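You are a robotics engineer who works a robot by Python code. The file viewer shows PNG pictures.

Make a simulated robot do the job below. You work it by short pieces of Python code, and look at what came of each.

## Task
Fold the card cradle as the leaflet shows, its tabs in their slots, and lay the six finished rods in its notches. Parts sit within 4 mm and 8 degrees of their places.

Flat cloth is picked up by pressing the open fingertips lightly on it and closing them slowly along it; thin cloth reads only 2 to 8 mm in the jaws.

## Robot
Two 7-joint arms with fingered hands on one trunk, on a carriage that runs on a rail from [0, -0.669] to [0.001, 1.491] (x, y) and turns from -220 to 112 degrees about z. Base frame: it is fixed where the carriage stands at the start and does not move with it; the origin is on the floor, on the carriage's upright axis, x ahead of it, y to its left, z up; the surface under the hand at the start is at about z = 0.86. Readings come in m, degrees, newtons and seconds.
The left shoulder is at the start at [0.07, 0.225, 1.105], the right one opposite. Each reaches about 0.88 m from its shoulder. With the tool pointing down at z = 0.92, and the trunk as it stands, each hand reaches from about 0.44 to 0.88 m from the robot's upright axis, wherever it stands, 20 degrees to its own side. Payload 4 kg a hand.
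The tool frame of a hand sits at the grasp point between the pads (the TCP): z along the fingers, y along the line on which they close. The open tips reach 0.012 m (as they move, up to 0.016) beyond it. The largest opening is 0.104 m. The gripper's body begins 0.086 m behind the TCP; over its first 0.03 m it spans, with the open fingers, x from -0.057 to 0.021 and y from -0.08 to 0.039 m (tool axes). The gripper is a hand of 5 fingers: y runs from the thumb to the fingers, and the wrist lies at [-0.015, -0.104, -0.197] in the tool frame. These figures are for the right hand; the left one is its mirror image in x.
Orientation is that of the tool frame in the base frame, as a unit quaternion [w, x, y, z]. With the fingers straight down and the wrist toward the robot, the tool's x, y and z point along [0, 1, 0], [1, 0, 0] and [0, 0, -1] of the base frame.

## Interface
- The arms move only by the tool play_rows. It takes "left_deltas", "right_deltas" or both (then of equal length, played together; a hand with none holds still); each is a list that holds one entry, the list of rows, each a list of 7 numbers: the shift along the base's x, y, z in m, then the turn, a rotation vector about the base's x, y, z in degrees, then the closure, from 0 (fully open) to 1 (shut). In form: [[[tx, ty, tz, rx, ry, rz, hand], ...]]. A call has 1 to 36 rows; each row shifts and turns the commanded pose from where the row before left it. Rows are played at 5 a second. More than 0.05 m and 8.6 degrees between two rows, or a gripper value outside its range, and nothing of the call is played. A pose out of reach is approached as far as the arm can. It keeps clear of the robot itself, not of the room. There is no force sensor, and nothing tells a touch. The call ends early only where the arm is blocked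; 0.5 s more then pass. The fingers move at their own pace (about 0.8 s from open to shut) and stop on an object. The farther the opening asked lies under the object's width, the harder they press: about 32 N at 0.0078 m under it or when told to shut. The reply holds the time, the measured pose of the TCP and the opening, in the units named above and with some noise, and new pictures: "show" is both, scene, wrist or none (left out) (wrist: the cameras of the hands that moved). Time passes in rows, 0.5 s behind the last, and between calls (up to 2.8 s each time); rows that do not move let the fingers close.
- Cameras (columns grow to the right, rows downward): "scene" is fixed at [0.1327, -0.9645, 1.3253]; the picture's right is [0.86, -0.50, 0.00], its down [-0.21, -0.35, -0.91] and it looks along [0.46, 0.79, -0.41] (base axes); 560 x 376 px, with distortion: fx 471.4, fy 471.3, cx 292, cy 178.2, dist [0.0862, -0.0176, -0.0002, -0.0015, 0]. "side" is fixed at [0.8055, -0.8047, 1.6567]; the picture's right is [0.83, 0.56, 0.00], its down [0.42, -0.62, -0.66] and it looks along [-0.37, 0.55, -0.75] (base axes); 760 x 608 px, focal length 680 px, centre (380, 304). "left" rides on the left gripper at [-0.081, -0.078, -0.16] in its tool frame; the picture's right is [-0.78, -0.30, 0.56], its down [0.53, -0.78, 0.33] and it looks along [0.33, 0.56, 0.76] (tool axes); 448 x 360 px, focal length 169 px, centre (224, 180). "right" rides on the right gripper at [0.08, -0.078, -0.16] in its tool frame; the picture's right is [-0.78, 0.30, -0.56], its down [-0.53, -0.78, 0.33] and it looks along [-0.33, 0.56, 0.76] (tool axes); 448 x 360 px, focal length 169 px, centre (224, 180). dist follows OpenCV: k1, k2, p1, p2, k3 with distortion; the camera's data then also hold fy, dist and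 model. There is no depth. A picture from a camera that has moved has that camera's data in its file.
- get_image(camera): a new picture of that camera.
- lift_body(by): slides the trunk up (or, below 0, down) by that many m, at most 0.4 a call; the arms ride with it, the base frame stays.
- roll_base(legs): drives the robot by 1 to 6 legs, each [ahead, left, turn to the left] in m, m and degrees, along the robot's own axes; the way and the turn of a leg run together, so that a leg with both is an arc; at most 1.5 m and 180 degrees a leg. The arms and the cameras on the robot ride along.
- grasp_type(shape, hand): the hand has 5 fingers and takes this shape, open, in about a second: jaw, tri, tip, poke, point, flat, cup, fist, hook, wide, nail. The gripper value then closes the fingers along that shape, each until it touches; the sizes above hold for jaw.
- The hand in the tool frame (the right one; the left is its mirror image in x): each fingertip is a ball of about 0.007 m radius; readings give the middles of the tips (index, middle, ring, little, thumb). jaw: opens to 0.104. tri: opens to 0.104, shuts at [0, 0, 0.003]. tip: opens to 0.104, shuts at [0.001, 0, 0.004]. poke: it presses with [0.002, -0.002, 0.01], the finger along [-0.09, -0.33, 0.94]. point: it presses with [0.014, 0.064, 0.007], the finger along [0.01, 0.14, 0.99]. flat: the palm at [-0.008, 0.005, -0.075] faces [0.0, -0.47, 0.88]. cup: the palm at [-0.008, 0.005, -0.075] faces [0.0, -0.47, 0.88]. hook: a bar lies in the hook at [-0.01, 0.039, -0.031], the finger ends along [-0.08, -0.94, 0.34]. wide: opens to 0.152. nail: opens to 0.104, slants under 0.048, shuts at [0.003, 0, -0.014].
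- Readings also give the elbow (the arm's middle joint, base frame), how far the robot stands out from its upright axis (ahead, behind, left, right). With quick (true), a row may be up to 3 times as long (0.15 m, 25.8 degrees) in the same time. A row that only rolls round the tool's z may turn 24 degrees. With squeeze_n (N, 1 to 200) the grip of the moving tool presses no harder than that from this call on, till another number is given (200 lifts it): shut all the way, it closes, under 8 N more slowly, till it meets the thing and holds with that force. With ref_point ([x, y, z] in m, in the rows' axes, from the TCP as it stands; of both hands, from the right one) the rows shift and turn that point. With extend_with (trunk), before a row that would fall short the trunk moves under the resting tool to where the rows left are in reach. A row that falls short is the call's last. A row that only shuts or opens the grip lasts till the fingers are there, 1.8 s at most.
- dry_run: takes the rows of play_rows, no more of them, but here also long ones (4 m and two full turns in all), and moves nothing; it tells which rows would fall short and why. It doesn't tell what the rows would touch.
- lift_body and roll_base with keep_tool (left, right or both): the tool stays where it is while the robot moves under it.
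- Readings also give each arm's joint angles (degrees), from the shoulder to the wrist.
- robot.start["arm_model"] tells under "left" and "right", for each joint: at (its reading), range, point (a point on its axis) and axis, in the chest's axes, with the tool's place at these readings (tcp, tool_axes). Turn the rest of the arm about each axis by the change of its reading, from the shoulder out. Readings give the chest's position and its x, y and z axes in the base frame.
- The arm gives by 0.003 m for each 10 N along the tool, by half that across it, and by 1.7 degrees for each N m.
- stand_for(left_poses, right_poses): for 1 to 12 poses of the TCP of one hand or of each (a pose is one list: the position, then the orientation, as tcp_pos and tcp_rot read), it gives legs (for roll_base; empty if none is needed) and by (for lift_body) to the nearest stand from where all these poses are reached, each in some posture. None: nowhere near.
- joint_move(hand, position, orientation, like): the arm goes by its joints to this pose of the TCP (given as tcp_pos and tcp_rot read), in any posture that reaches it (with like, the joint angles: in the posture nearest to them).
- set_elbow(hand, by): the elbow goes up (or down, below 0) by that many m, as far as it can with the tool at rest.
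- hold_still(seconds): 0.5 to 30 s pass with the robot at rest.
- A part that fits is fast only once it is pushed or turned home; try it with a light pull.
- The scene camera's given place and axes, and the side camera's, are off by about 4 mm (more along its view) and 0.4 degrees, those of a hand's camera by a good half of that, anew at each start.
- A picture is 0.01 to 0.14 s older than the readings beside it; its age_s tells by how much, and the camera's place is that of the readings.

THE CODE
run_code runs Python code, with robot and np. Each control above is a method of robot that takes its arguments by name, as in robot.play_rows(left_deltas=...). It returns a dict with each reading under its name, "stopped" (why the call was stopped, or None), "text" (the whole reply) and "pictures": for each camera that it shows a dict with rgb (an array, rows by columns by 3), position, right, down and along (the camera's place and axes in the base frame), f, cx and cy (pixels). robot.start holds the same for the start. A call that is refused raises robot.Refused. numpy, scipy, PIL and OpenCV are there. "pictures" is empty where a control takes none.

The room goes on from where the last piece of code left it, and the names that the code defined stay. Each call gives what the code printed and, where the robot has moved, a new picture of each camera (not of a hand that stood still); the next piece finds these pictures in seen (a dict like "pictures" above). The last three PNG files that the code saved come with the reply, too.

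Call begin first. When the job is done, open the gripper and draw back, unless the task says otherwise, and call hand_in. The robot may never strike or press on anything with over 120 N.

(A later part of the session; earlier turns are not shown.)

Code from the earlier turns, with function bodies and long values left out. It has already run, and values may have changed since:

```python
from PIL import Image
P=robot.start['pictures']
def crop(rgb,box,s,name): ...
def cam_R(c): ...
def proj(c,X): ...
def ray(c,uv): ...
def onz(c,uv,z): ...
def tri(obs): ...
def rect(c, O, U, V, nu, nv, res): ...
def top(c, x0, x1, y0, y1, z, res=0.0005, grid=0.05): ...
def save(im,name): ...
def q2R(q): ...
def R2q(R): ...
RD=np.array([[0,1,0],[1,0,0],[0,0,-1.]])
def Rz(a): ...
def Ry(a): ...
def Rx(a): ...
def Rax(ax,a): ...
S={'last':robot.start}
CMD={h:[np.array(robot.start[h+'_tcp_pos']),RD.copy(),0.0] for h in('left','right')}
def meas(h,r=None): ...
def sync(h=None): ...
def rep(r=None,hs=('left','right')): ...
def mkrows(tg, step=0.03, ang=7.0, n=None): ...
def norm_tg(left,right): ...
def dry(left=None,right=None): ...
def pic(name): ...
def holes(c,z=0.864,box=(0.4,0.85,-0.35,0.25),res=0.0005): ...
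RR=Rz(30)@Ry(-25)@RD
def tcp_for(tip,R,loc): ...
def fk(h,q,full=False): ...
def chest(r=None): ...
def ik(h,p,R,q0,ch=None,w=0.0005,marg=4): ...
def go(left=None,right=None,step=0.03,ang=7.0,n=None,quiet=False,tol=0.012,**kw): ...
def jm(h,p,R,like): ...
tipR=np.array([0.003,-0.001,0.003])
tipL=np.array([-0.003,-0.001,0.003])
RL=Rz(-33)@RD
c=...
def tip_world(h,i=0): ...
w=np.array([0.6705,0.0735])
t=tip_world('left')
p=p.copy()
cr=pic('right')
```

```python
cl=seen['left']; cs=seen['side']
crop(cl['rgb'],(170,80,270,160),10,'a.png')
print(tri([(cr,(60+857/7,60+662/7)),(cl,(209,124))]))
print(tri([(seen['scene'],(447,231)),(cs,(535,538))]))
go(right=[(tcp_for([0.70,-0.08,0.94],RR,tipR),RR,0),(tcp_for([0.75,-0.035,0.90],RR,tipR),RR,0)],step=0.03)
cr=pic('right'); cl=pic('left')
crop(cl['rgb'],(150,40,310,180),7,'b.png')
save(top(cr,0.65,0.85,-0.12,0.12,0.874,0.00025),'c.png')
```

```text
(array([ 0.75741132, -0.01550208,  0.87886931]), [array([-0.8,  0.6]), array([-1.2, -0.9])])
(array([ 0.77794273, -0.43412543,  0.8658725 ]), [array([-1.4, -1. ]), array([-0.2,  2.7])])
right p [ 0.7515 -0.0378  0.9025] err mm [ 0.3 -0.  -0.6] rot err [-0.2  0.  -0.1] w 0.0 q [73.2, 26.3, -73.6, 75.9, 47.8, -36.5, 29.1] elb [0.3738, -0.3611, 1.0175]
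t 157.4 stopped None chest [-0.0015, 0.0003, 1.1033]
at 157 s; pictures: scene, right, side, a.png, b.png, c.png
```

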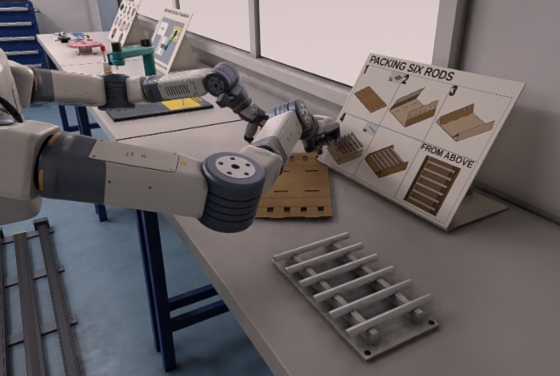

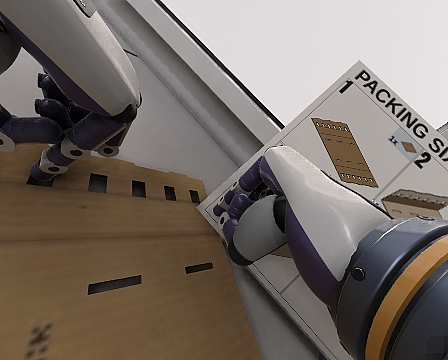

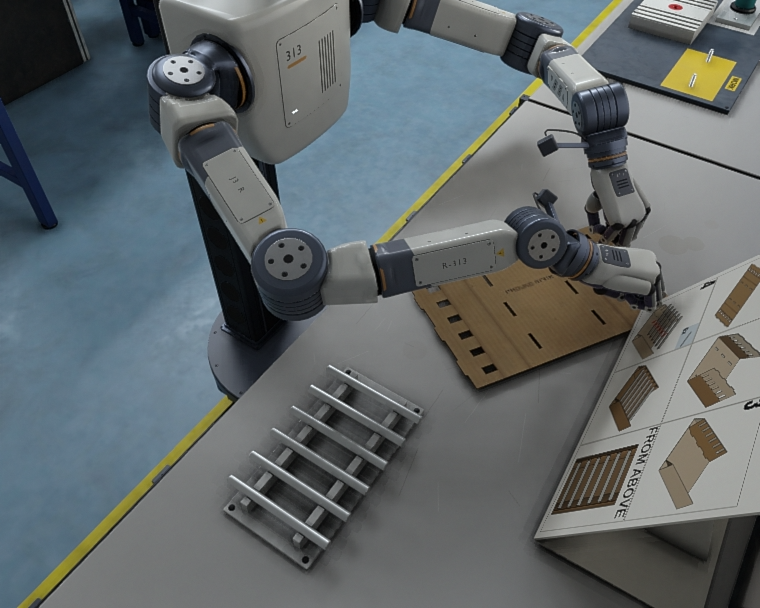

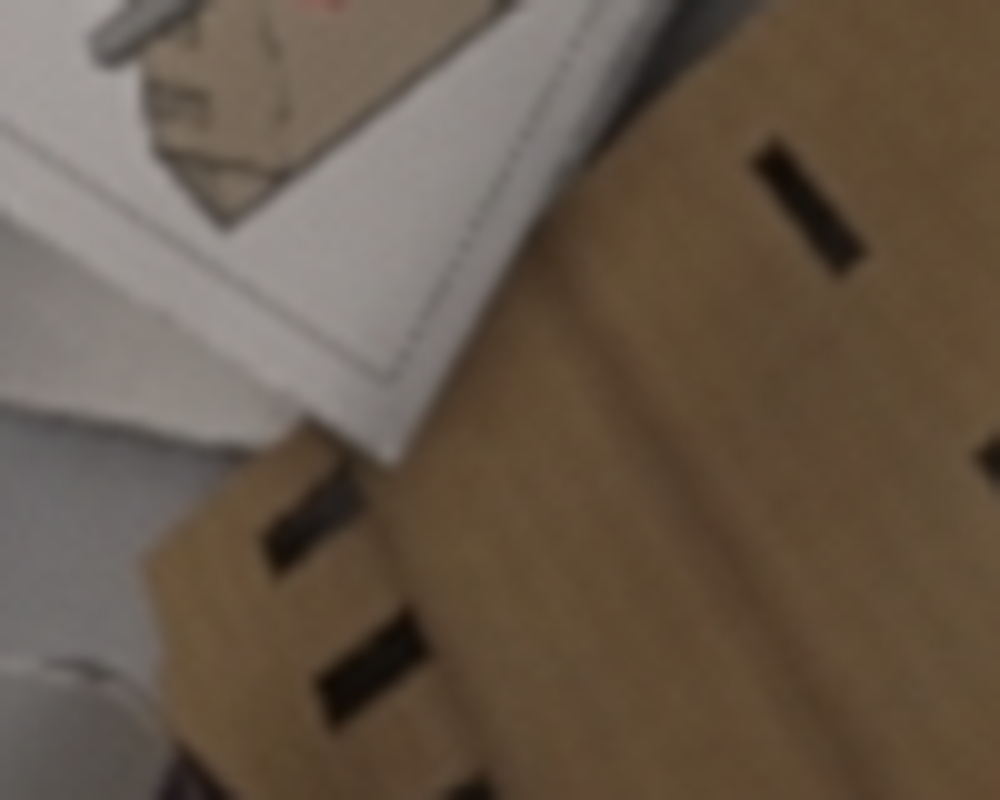

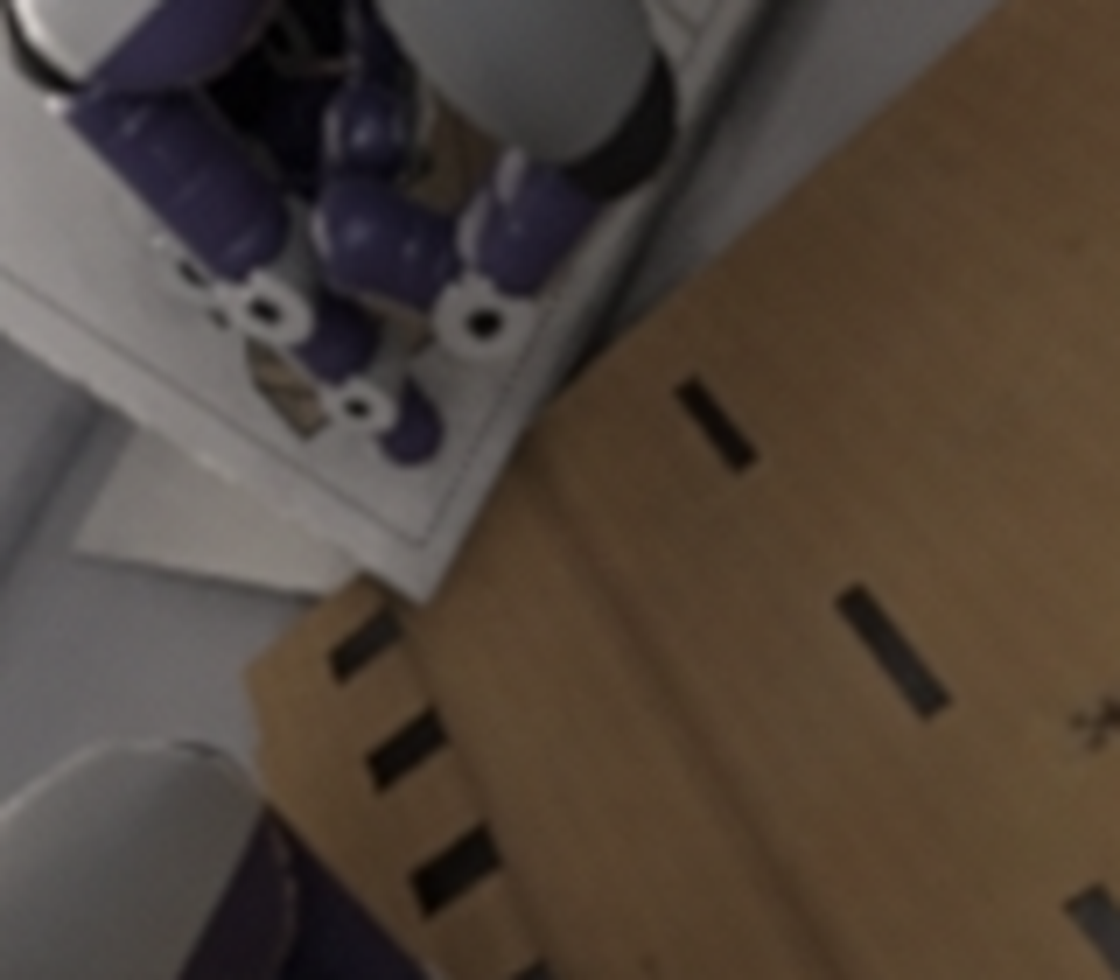

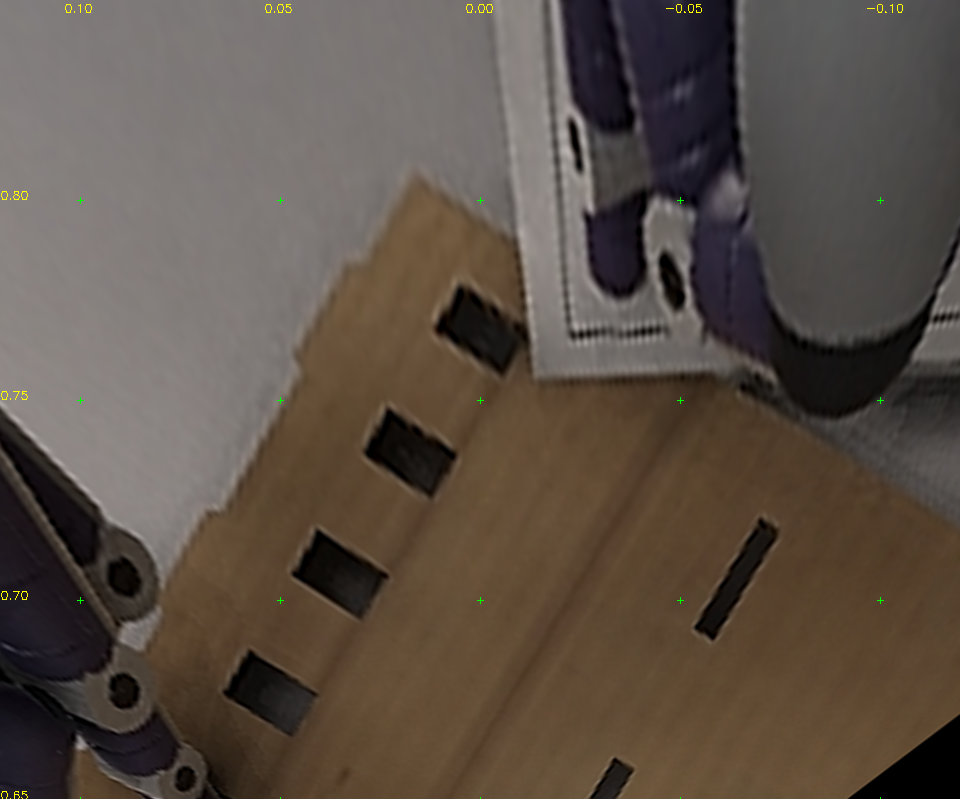

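```python
go(right=[(tcp_for([0.763,-0.035,0.90],RR,tipR),RR,0),(tcp_for([0.765,-0.035,0.887],RR,tipR),RR,0)],step=0.003)
p=CMD['left'][0].copy(); p[2]=0.863
go(left=(p,RL,0))
def st():
    for h in('left','right'):
        print(h,'tip',np.round(tip_world(h),4),'err',np.round((meas(h)[0]-CMD[h][0])*1000,1),end=' | ')
    print()
st()
for k in range(4):
    go(left=(CMD['left'][0]+[-0.004,0.001,0],RL,0),step=0.0021,quiet=True); st()
    if np.linalg.norm(meas('right')[0]-CMD['right'][0])>0.008: break
cr=pic('right'); cl=pic('left')
crop(cl['rgb'],(150,40,310,180),7,'b.png')
save(top(cr,0.6,0.85,-0.12,0.12,0.866,0.00025),'a.png')
save(top(pic('side'),0.3,0.95,-0.6,0.25,0.863,0.0007),'c.png')
```

```text
right p [ 0.7641 -0.0369  0.892 ] err mm [-2.1  0.9  1.9] rot err [-0.1 -0.1 -0. ] w 0.0 q [72.9, 24.4, -73.9, 71.2, 49.5, -34.0, 26.0] elb [0.3751, -0.3485, 1.0149]
t 160.0 stopped None chest [-0.002, -0.0003, 1.1024]
left p [0.6553 0.0784 0.8708] err mm [ 0.5 -1.4  7.8] rot err [-0.5 -0.5 -0. ] w 0.0001 q [70.6, 30.1, -66.8, 85.7, 60.6, -65.6, 18.8] elb [0.359, 0.3803, 1.0092]
t 160.8 stopped None chest [-0.0017, -0.0004, 1.1025]
left tip [0.6552 0.0761 0.868 ] err [ 0.5 -1.4  7.8] | right tip [ 0.767  -0.0342  0.8889] err [-1.7 -0.7  0.7] | 
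left tip [0.6497 0.0771 0.8676] err [-0.9 -0.9  8.6] | right tip [ 0.7639 -0.0345  0.8865] err [-1.1  0.5 -0.9] | 
left tip [0.6477 0.0771 0.8686] err [ 0.1 -1.9  8.3] | right tip [ 0.7621 -0.0367  0.8883] err [-1.7 -0.3  1.5] | 
left tip [0.6423 0.0822 0.8669] err [0.2 0.5 7.5] | right tip [ 0.761  -0.0361  0.889 ] err [-2.8  0.3  2.2] | 
left tip [0.6401 0.0803 0.8676] err [-1.3  0.4  9.1] | right tip [ 0.7622 -0.0356  0.8903] err [-3.1  0.4  3.2] |
at 167 s; pictures: scene, right, left, side, b.png, a.png, c.png
```

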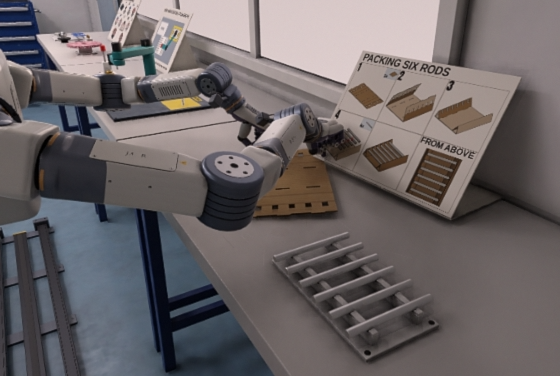

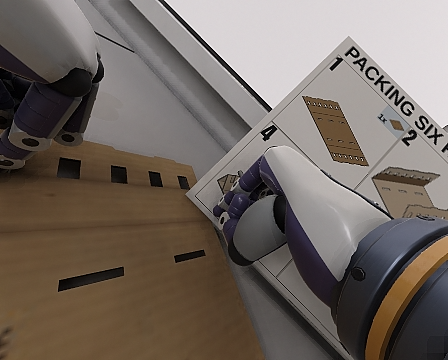

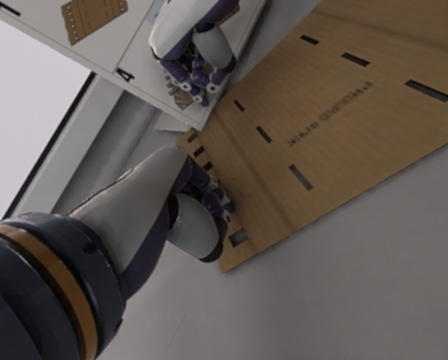

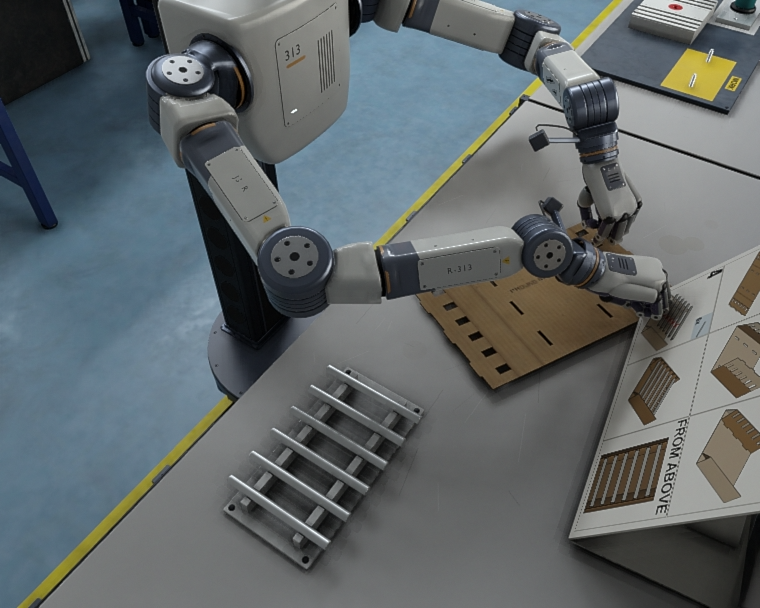

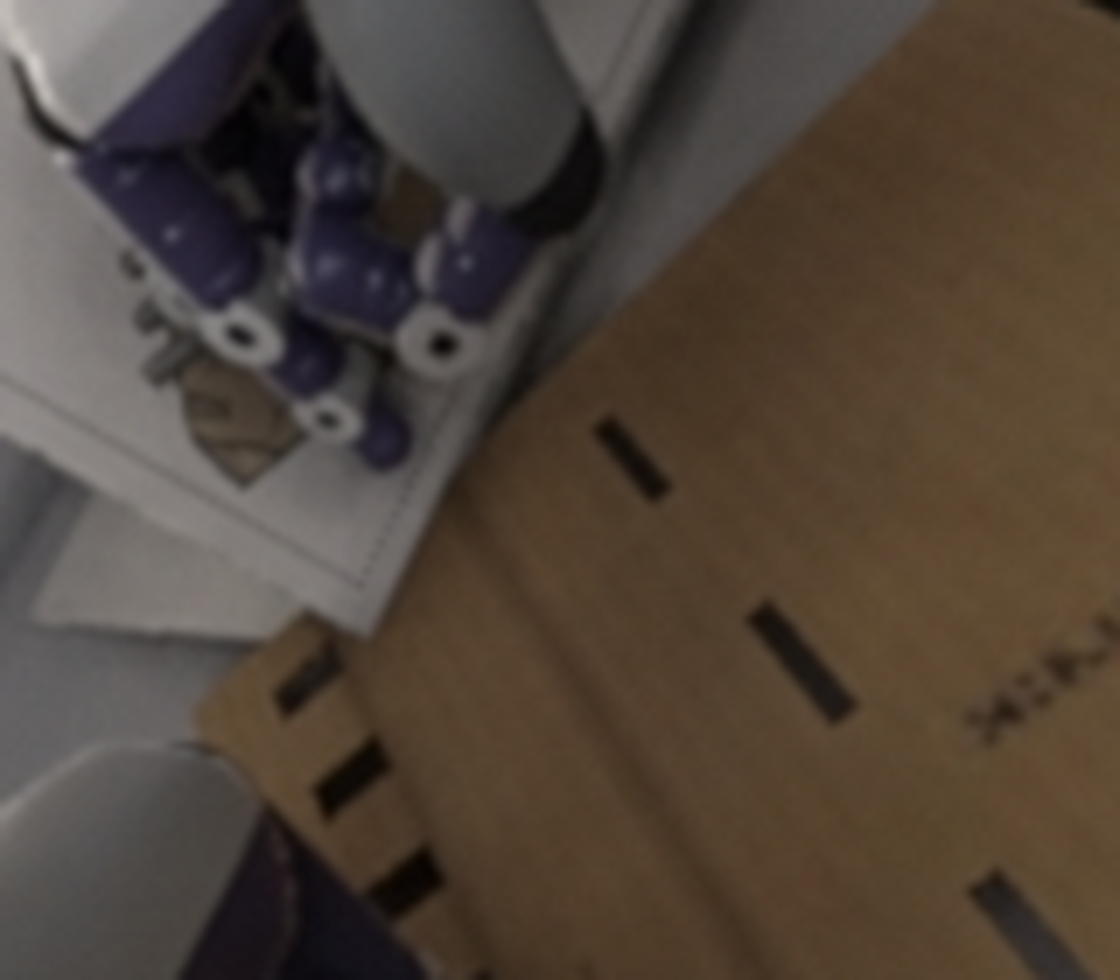

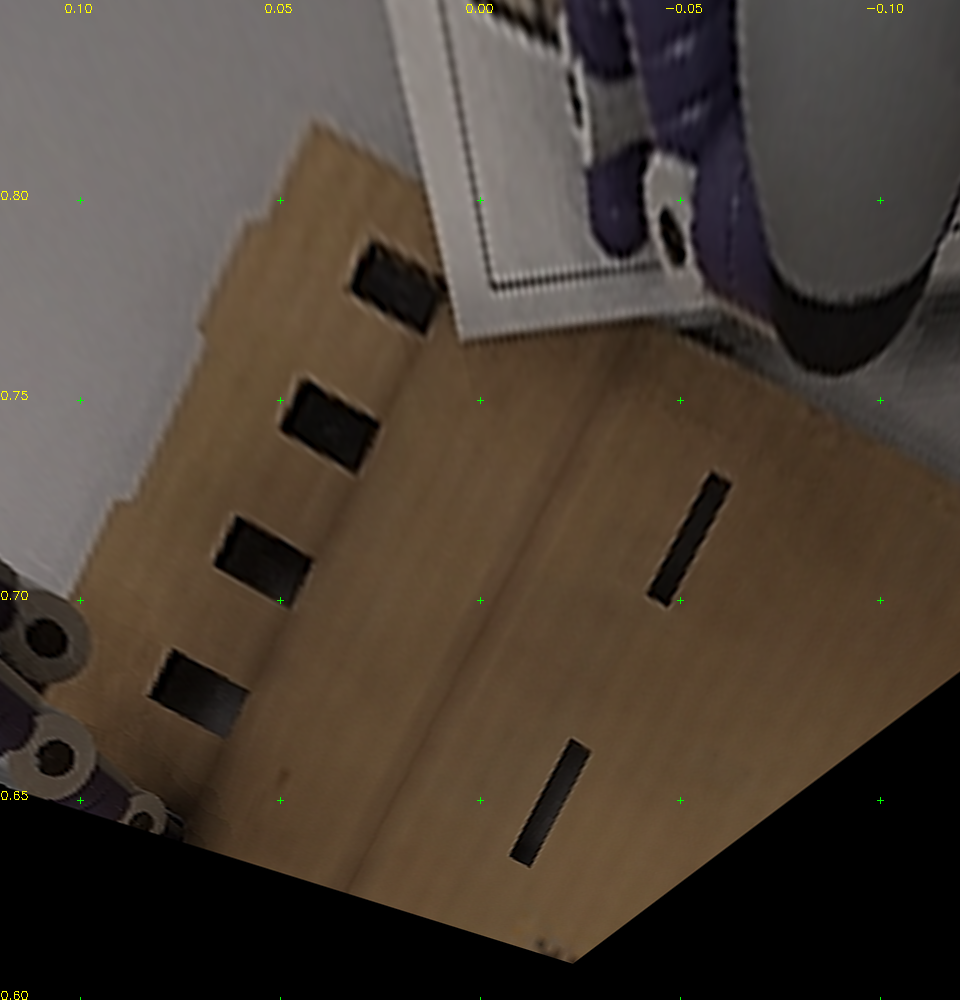

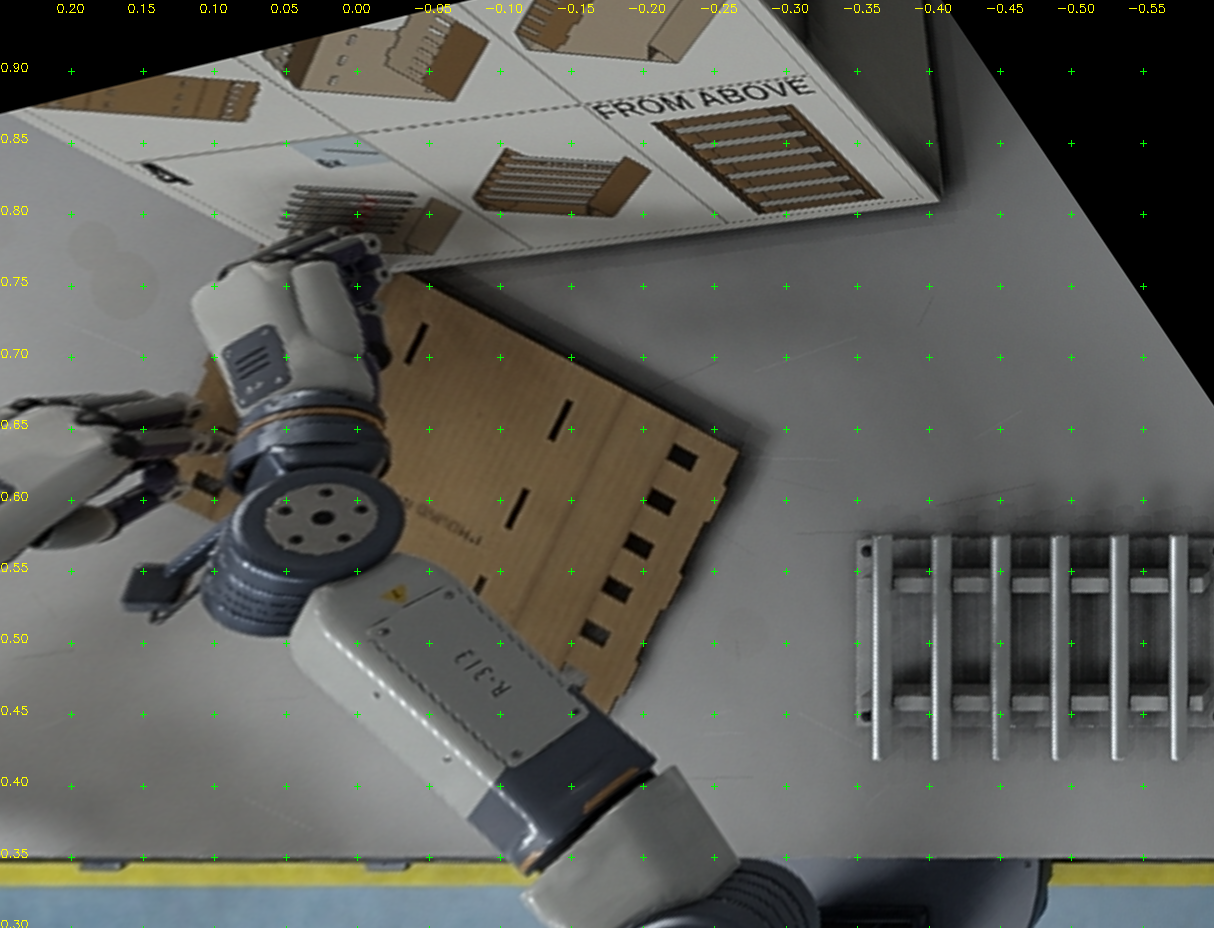

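```python
A=np.array(Image.fromarray(P['scene']['rgb']).crop((400,140,560,270)).resize((720,585),Image.LANCZOS))
B=np.array(Image.fromarray(seen['scene']['rgb']).crop((400,140,560,270)).resize((720,585),Image.LANCZOS))
save((255*(np.hstack([A,B])/255)**0.6).astype(np.uint8),'a.png')
save((255*(top(P['right'],0.6,1.15,-0.9,-0.1,0.86,0.0008)/255)**0.7).astype(np.uint8),'b.png')
save((255*(top(seen['scene'],0.6,1.15,-0.7,-0.1,0.86,0.0007)/255)**0.6).astype(np.uint8),'c.png')
```

```text
at 167 s; pictures: a.png, b.png, c.png
```

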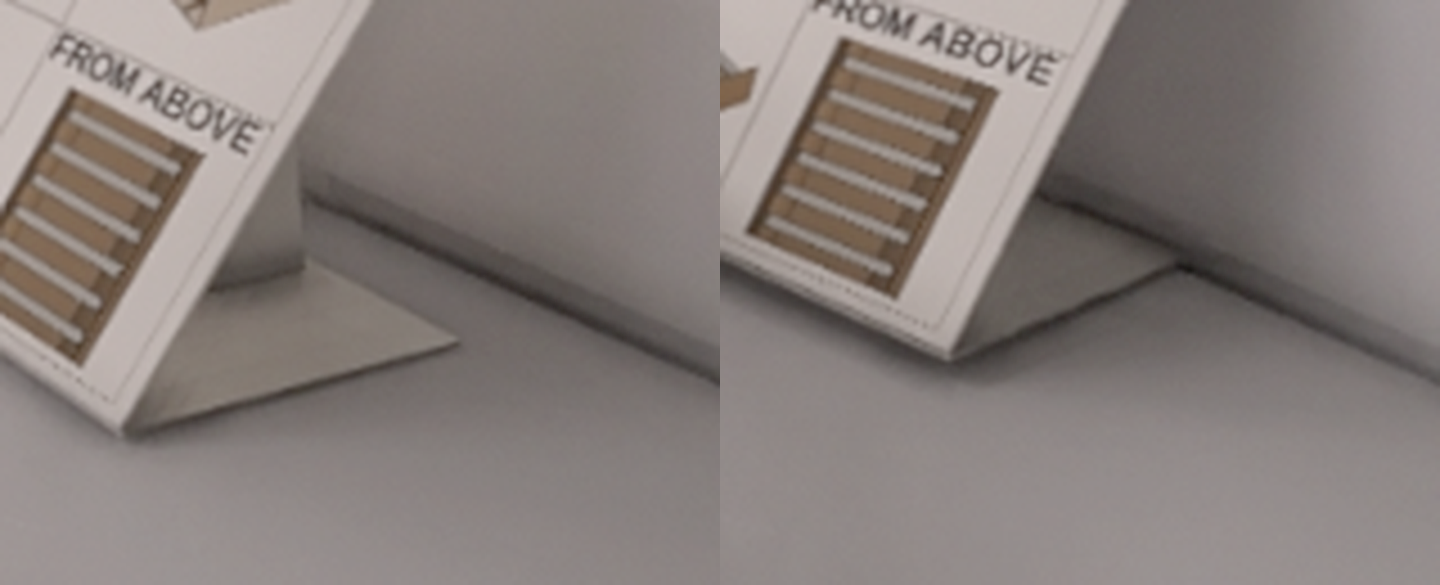

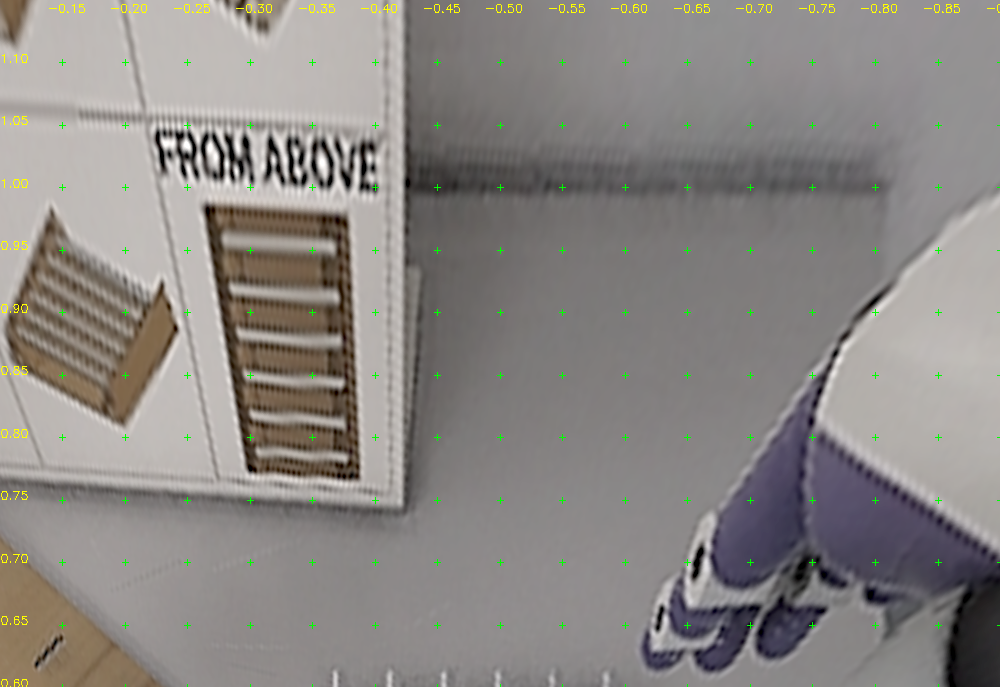

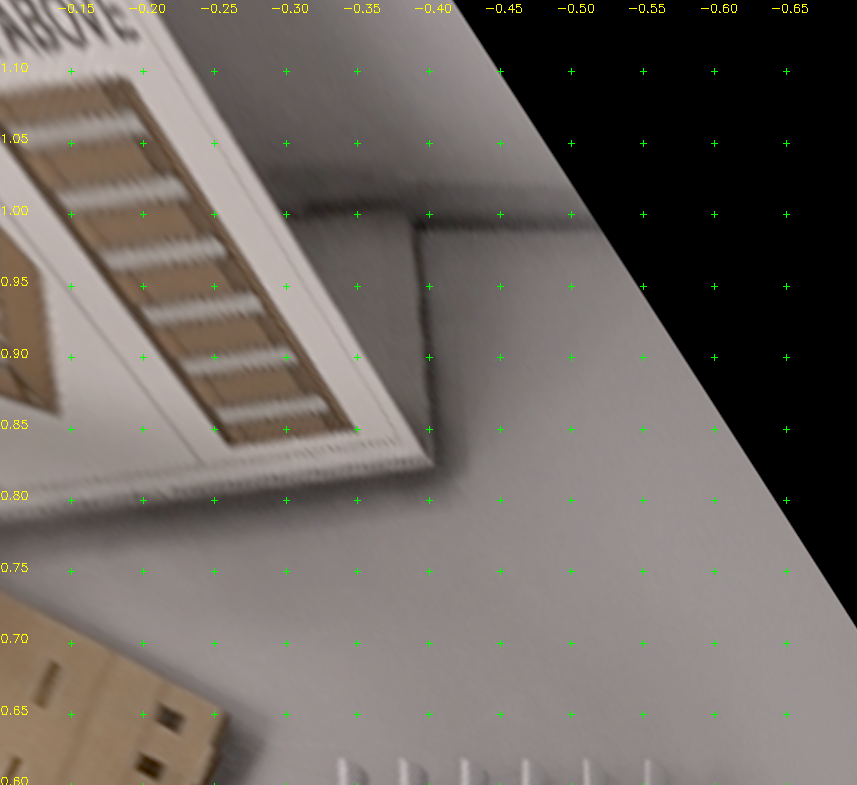

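```python
for k in range(5):
    go(left=(CMD['left'][0]+[-0.003,-0.003,0],RL,0),step=0.0022,quiet=True); st()
    if np.linalg.norm(meas('right')[0]-CMD['right'][0])>0.008: break
def views():
    global cr,cl,cs
    cr=pic('right'); cl=pic('left'); cs=pic('side')
    crop(cl['rgb'],(130,30,310,190),6,'b.png')
    save(top(cr,0.6,0.85,-0.12,0.12,0.866,0.00025),'a.png')
    save(top(cs,0.3,0.95,-0.6,0.25,0.863,0.0007),'c.png')
views()
```

```text
left tip [0.6314 0.083  0.8695] err [-0.3  2.7  6.8] | right tip [ 0.7628 -0.035   0.8924] err [-3.7  0.3  4.6] | 
left tip [0.6258 0.0794 0.8712] err [0.1 1.5 7.8] | right tip [ 0.7614 -0.0355  0.8942] err [-4.2 -0.   6.7] | 
left tip [0.6213 0.0785 0.8701] err [-1.1  2.6  7.4] | right tip [ 0.7604 -0.0356  0.8938] err [-4.1  0.3  6.9] | 
left tip [0.6201 0.0746 0.8714] err [-0.4  2.6  8.6] | right tip [ 0.7613 -0.0343  0.895 ] err [-5.   0.8  7.9] |
at 174 s; pictures: scene, right, left, side, b.png, a.png, c.png
```

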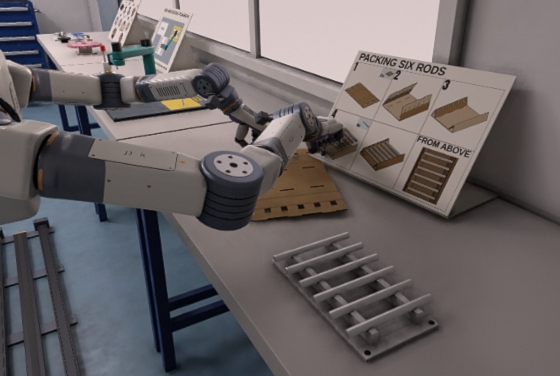

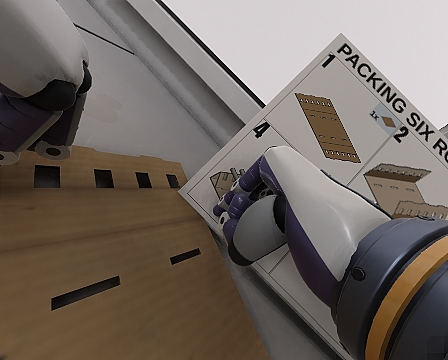

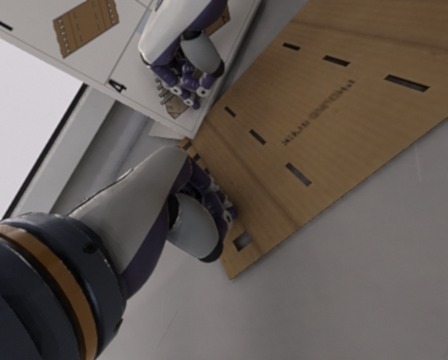

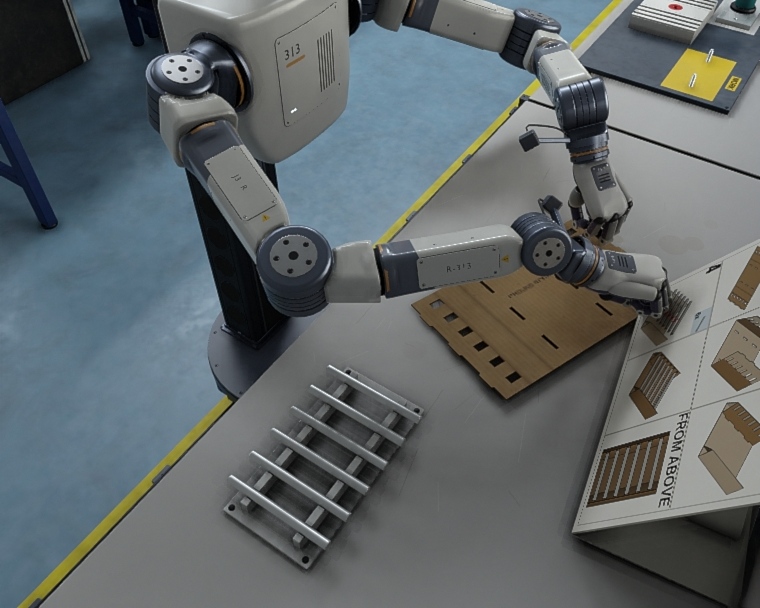

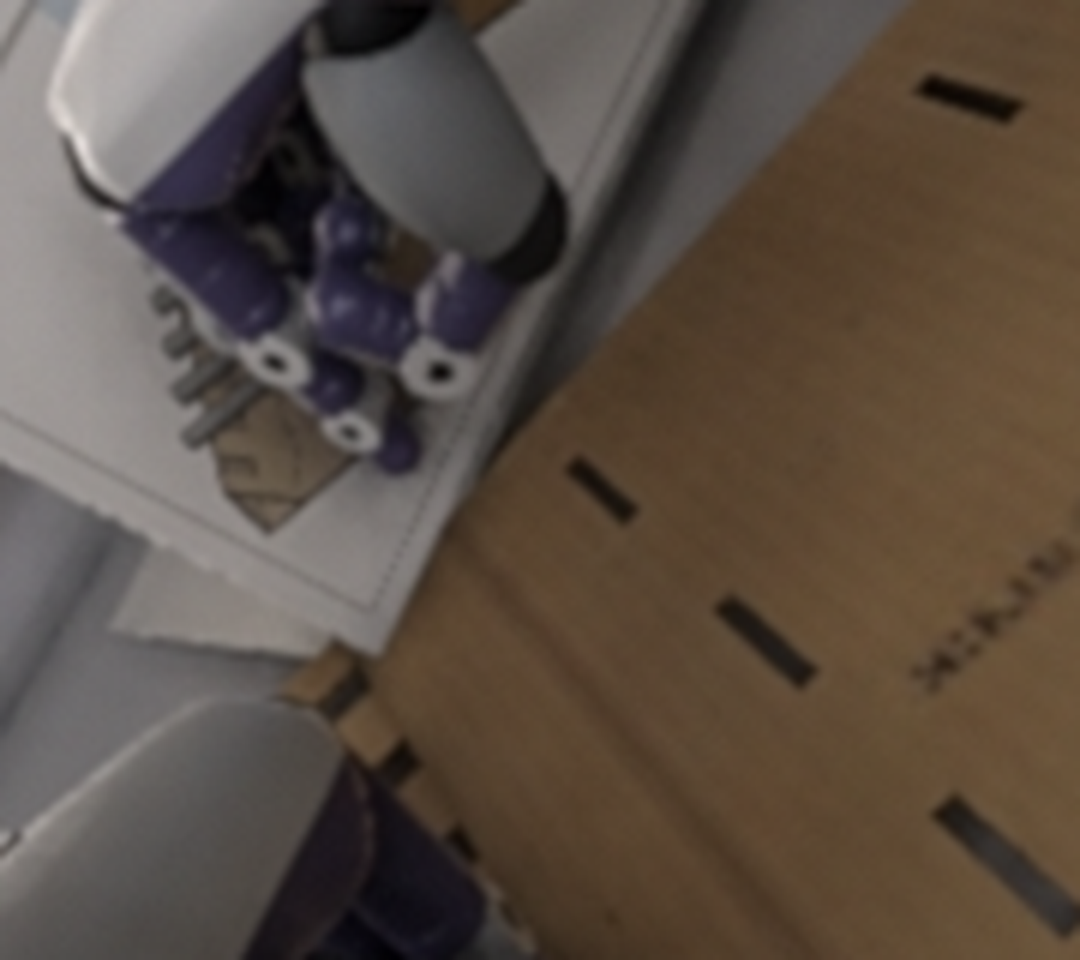

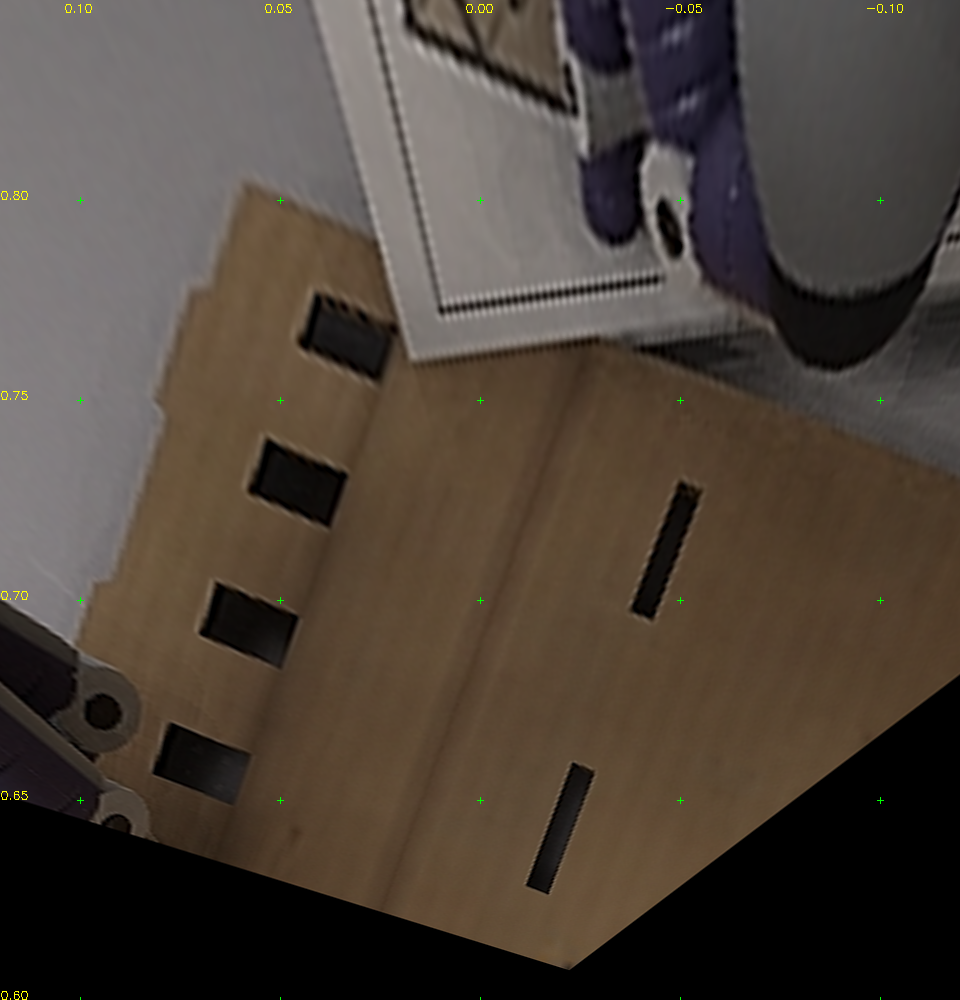

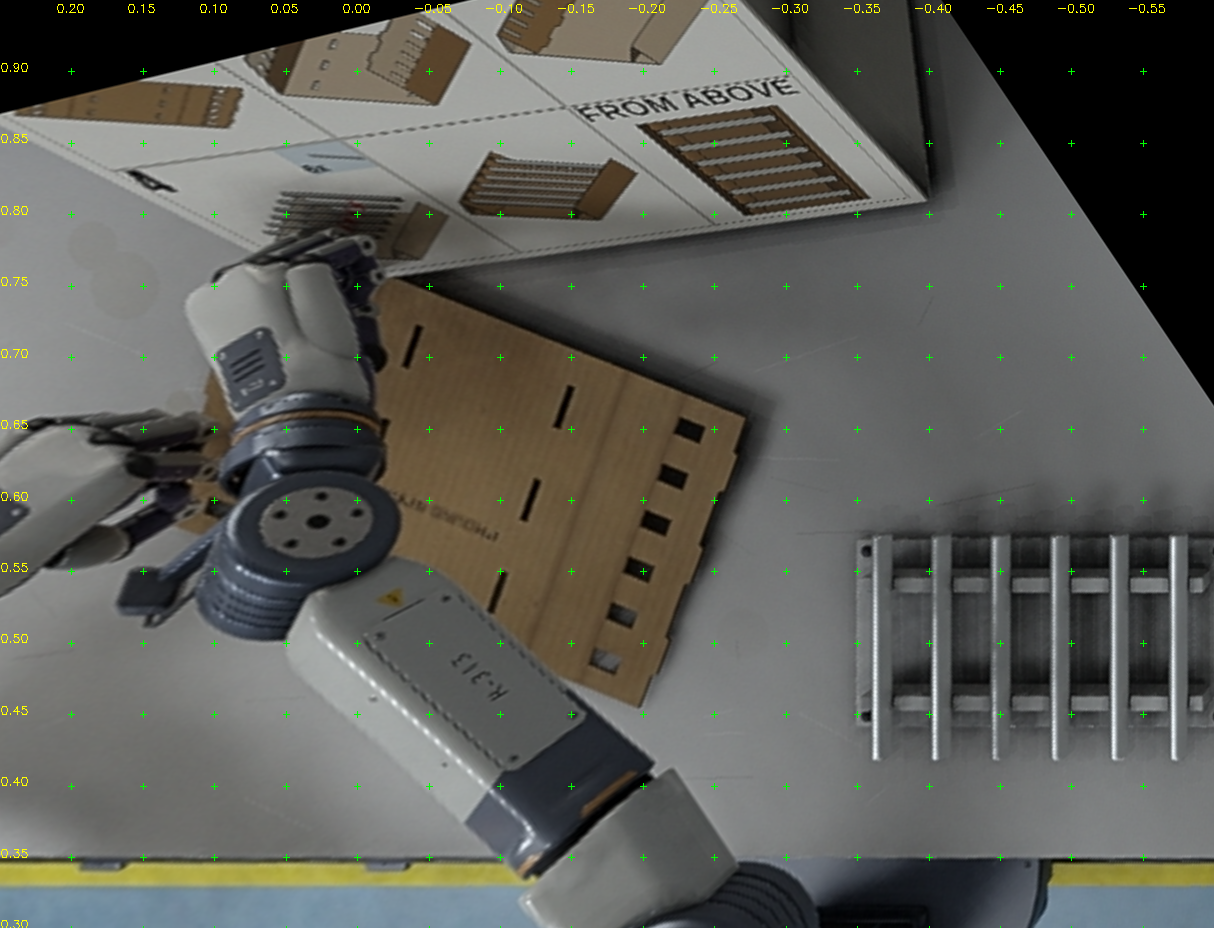

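```python
for k in range(6):
    go(left=(CMD['left'][0]+[-0.002,-0.0036,0],RL,0),step=0.0022,quiet=True); st()
    if np.linalg.norm(meas('right')[0]-CMD['right'][0])>0.0115 or abs(meas('left')[0][1]-CMD['left'][0][1])>0.006: break
views()
```

```text
left tip [0.616  0.0707 0.8737] err [0.7 0.5 9.6] | right tip [ 0.7577 -0.0381  0.8897] err [-1.8 -0.5  2.5] | 
left tip [0.6121 0.067  0.873 ] err [-1.2  0.5  8.9] | right tip [ 0.7555 -0.0369  0.8925] err [-2.   0.8  4.4] | 
left tip [0.6118 0.0642 0.874 ] err [0.5 1.3 9.9] | right tip [ 0.7531 -0.0387  0.8919] err [-4.3 -0.   4.7] | 
left tip [0.6104 0.0613 0.8747] err [-0.1  3.7 11. ] | right tip [ 0.7547 -0.0392  0.8939] err [-4.  -1.1  6.5] | 
left tip [0.6081 0.0587 0.8733] err [-0.4  4.7  9.6] | right tip [ 0.7543 -0.0377  0.894 ] err [-3.7 -0.2  6.1] | 
left tip [0.6089 0.0563 0.8735] err [2.4 5.9 9.8] | right tip [ 0.7538 -0.0386  0.8955] err [-4.2 -1.1  7.6] |
at 183 s; pictures: scene, left, side, b.png, a.png, c.png
```

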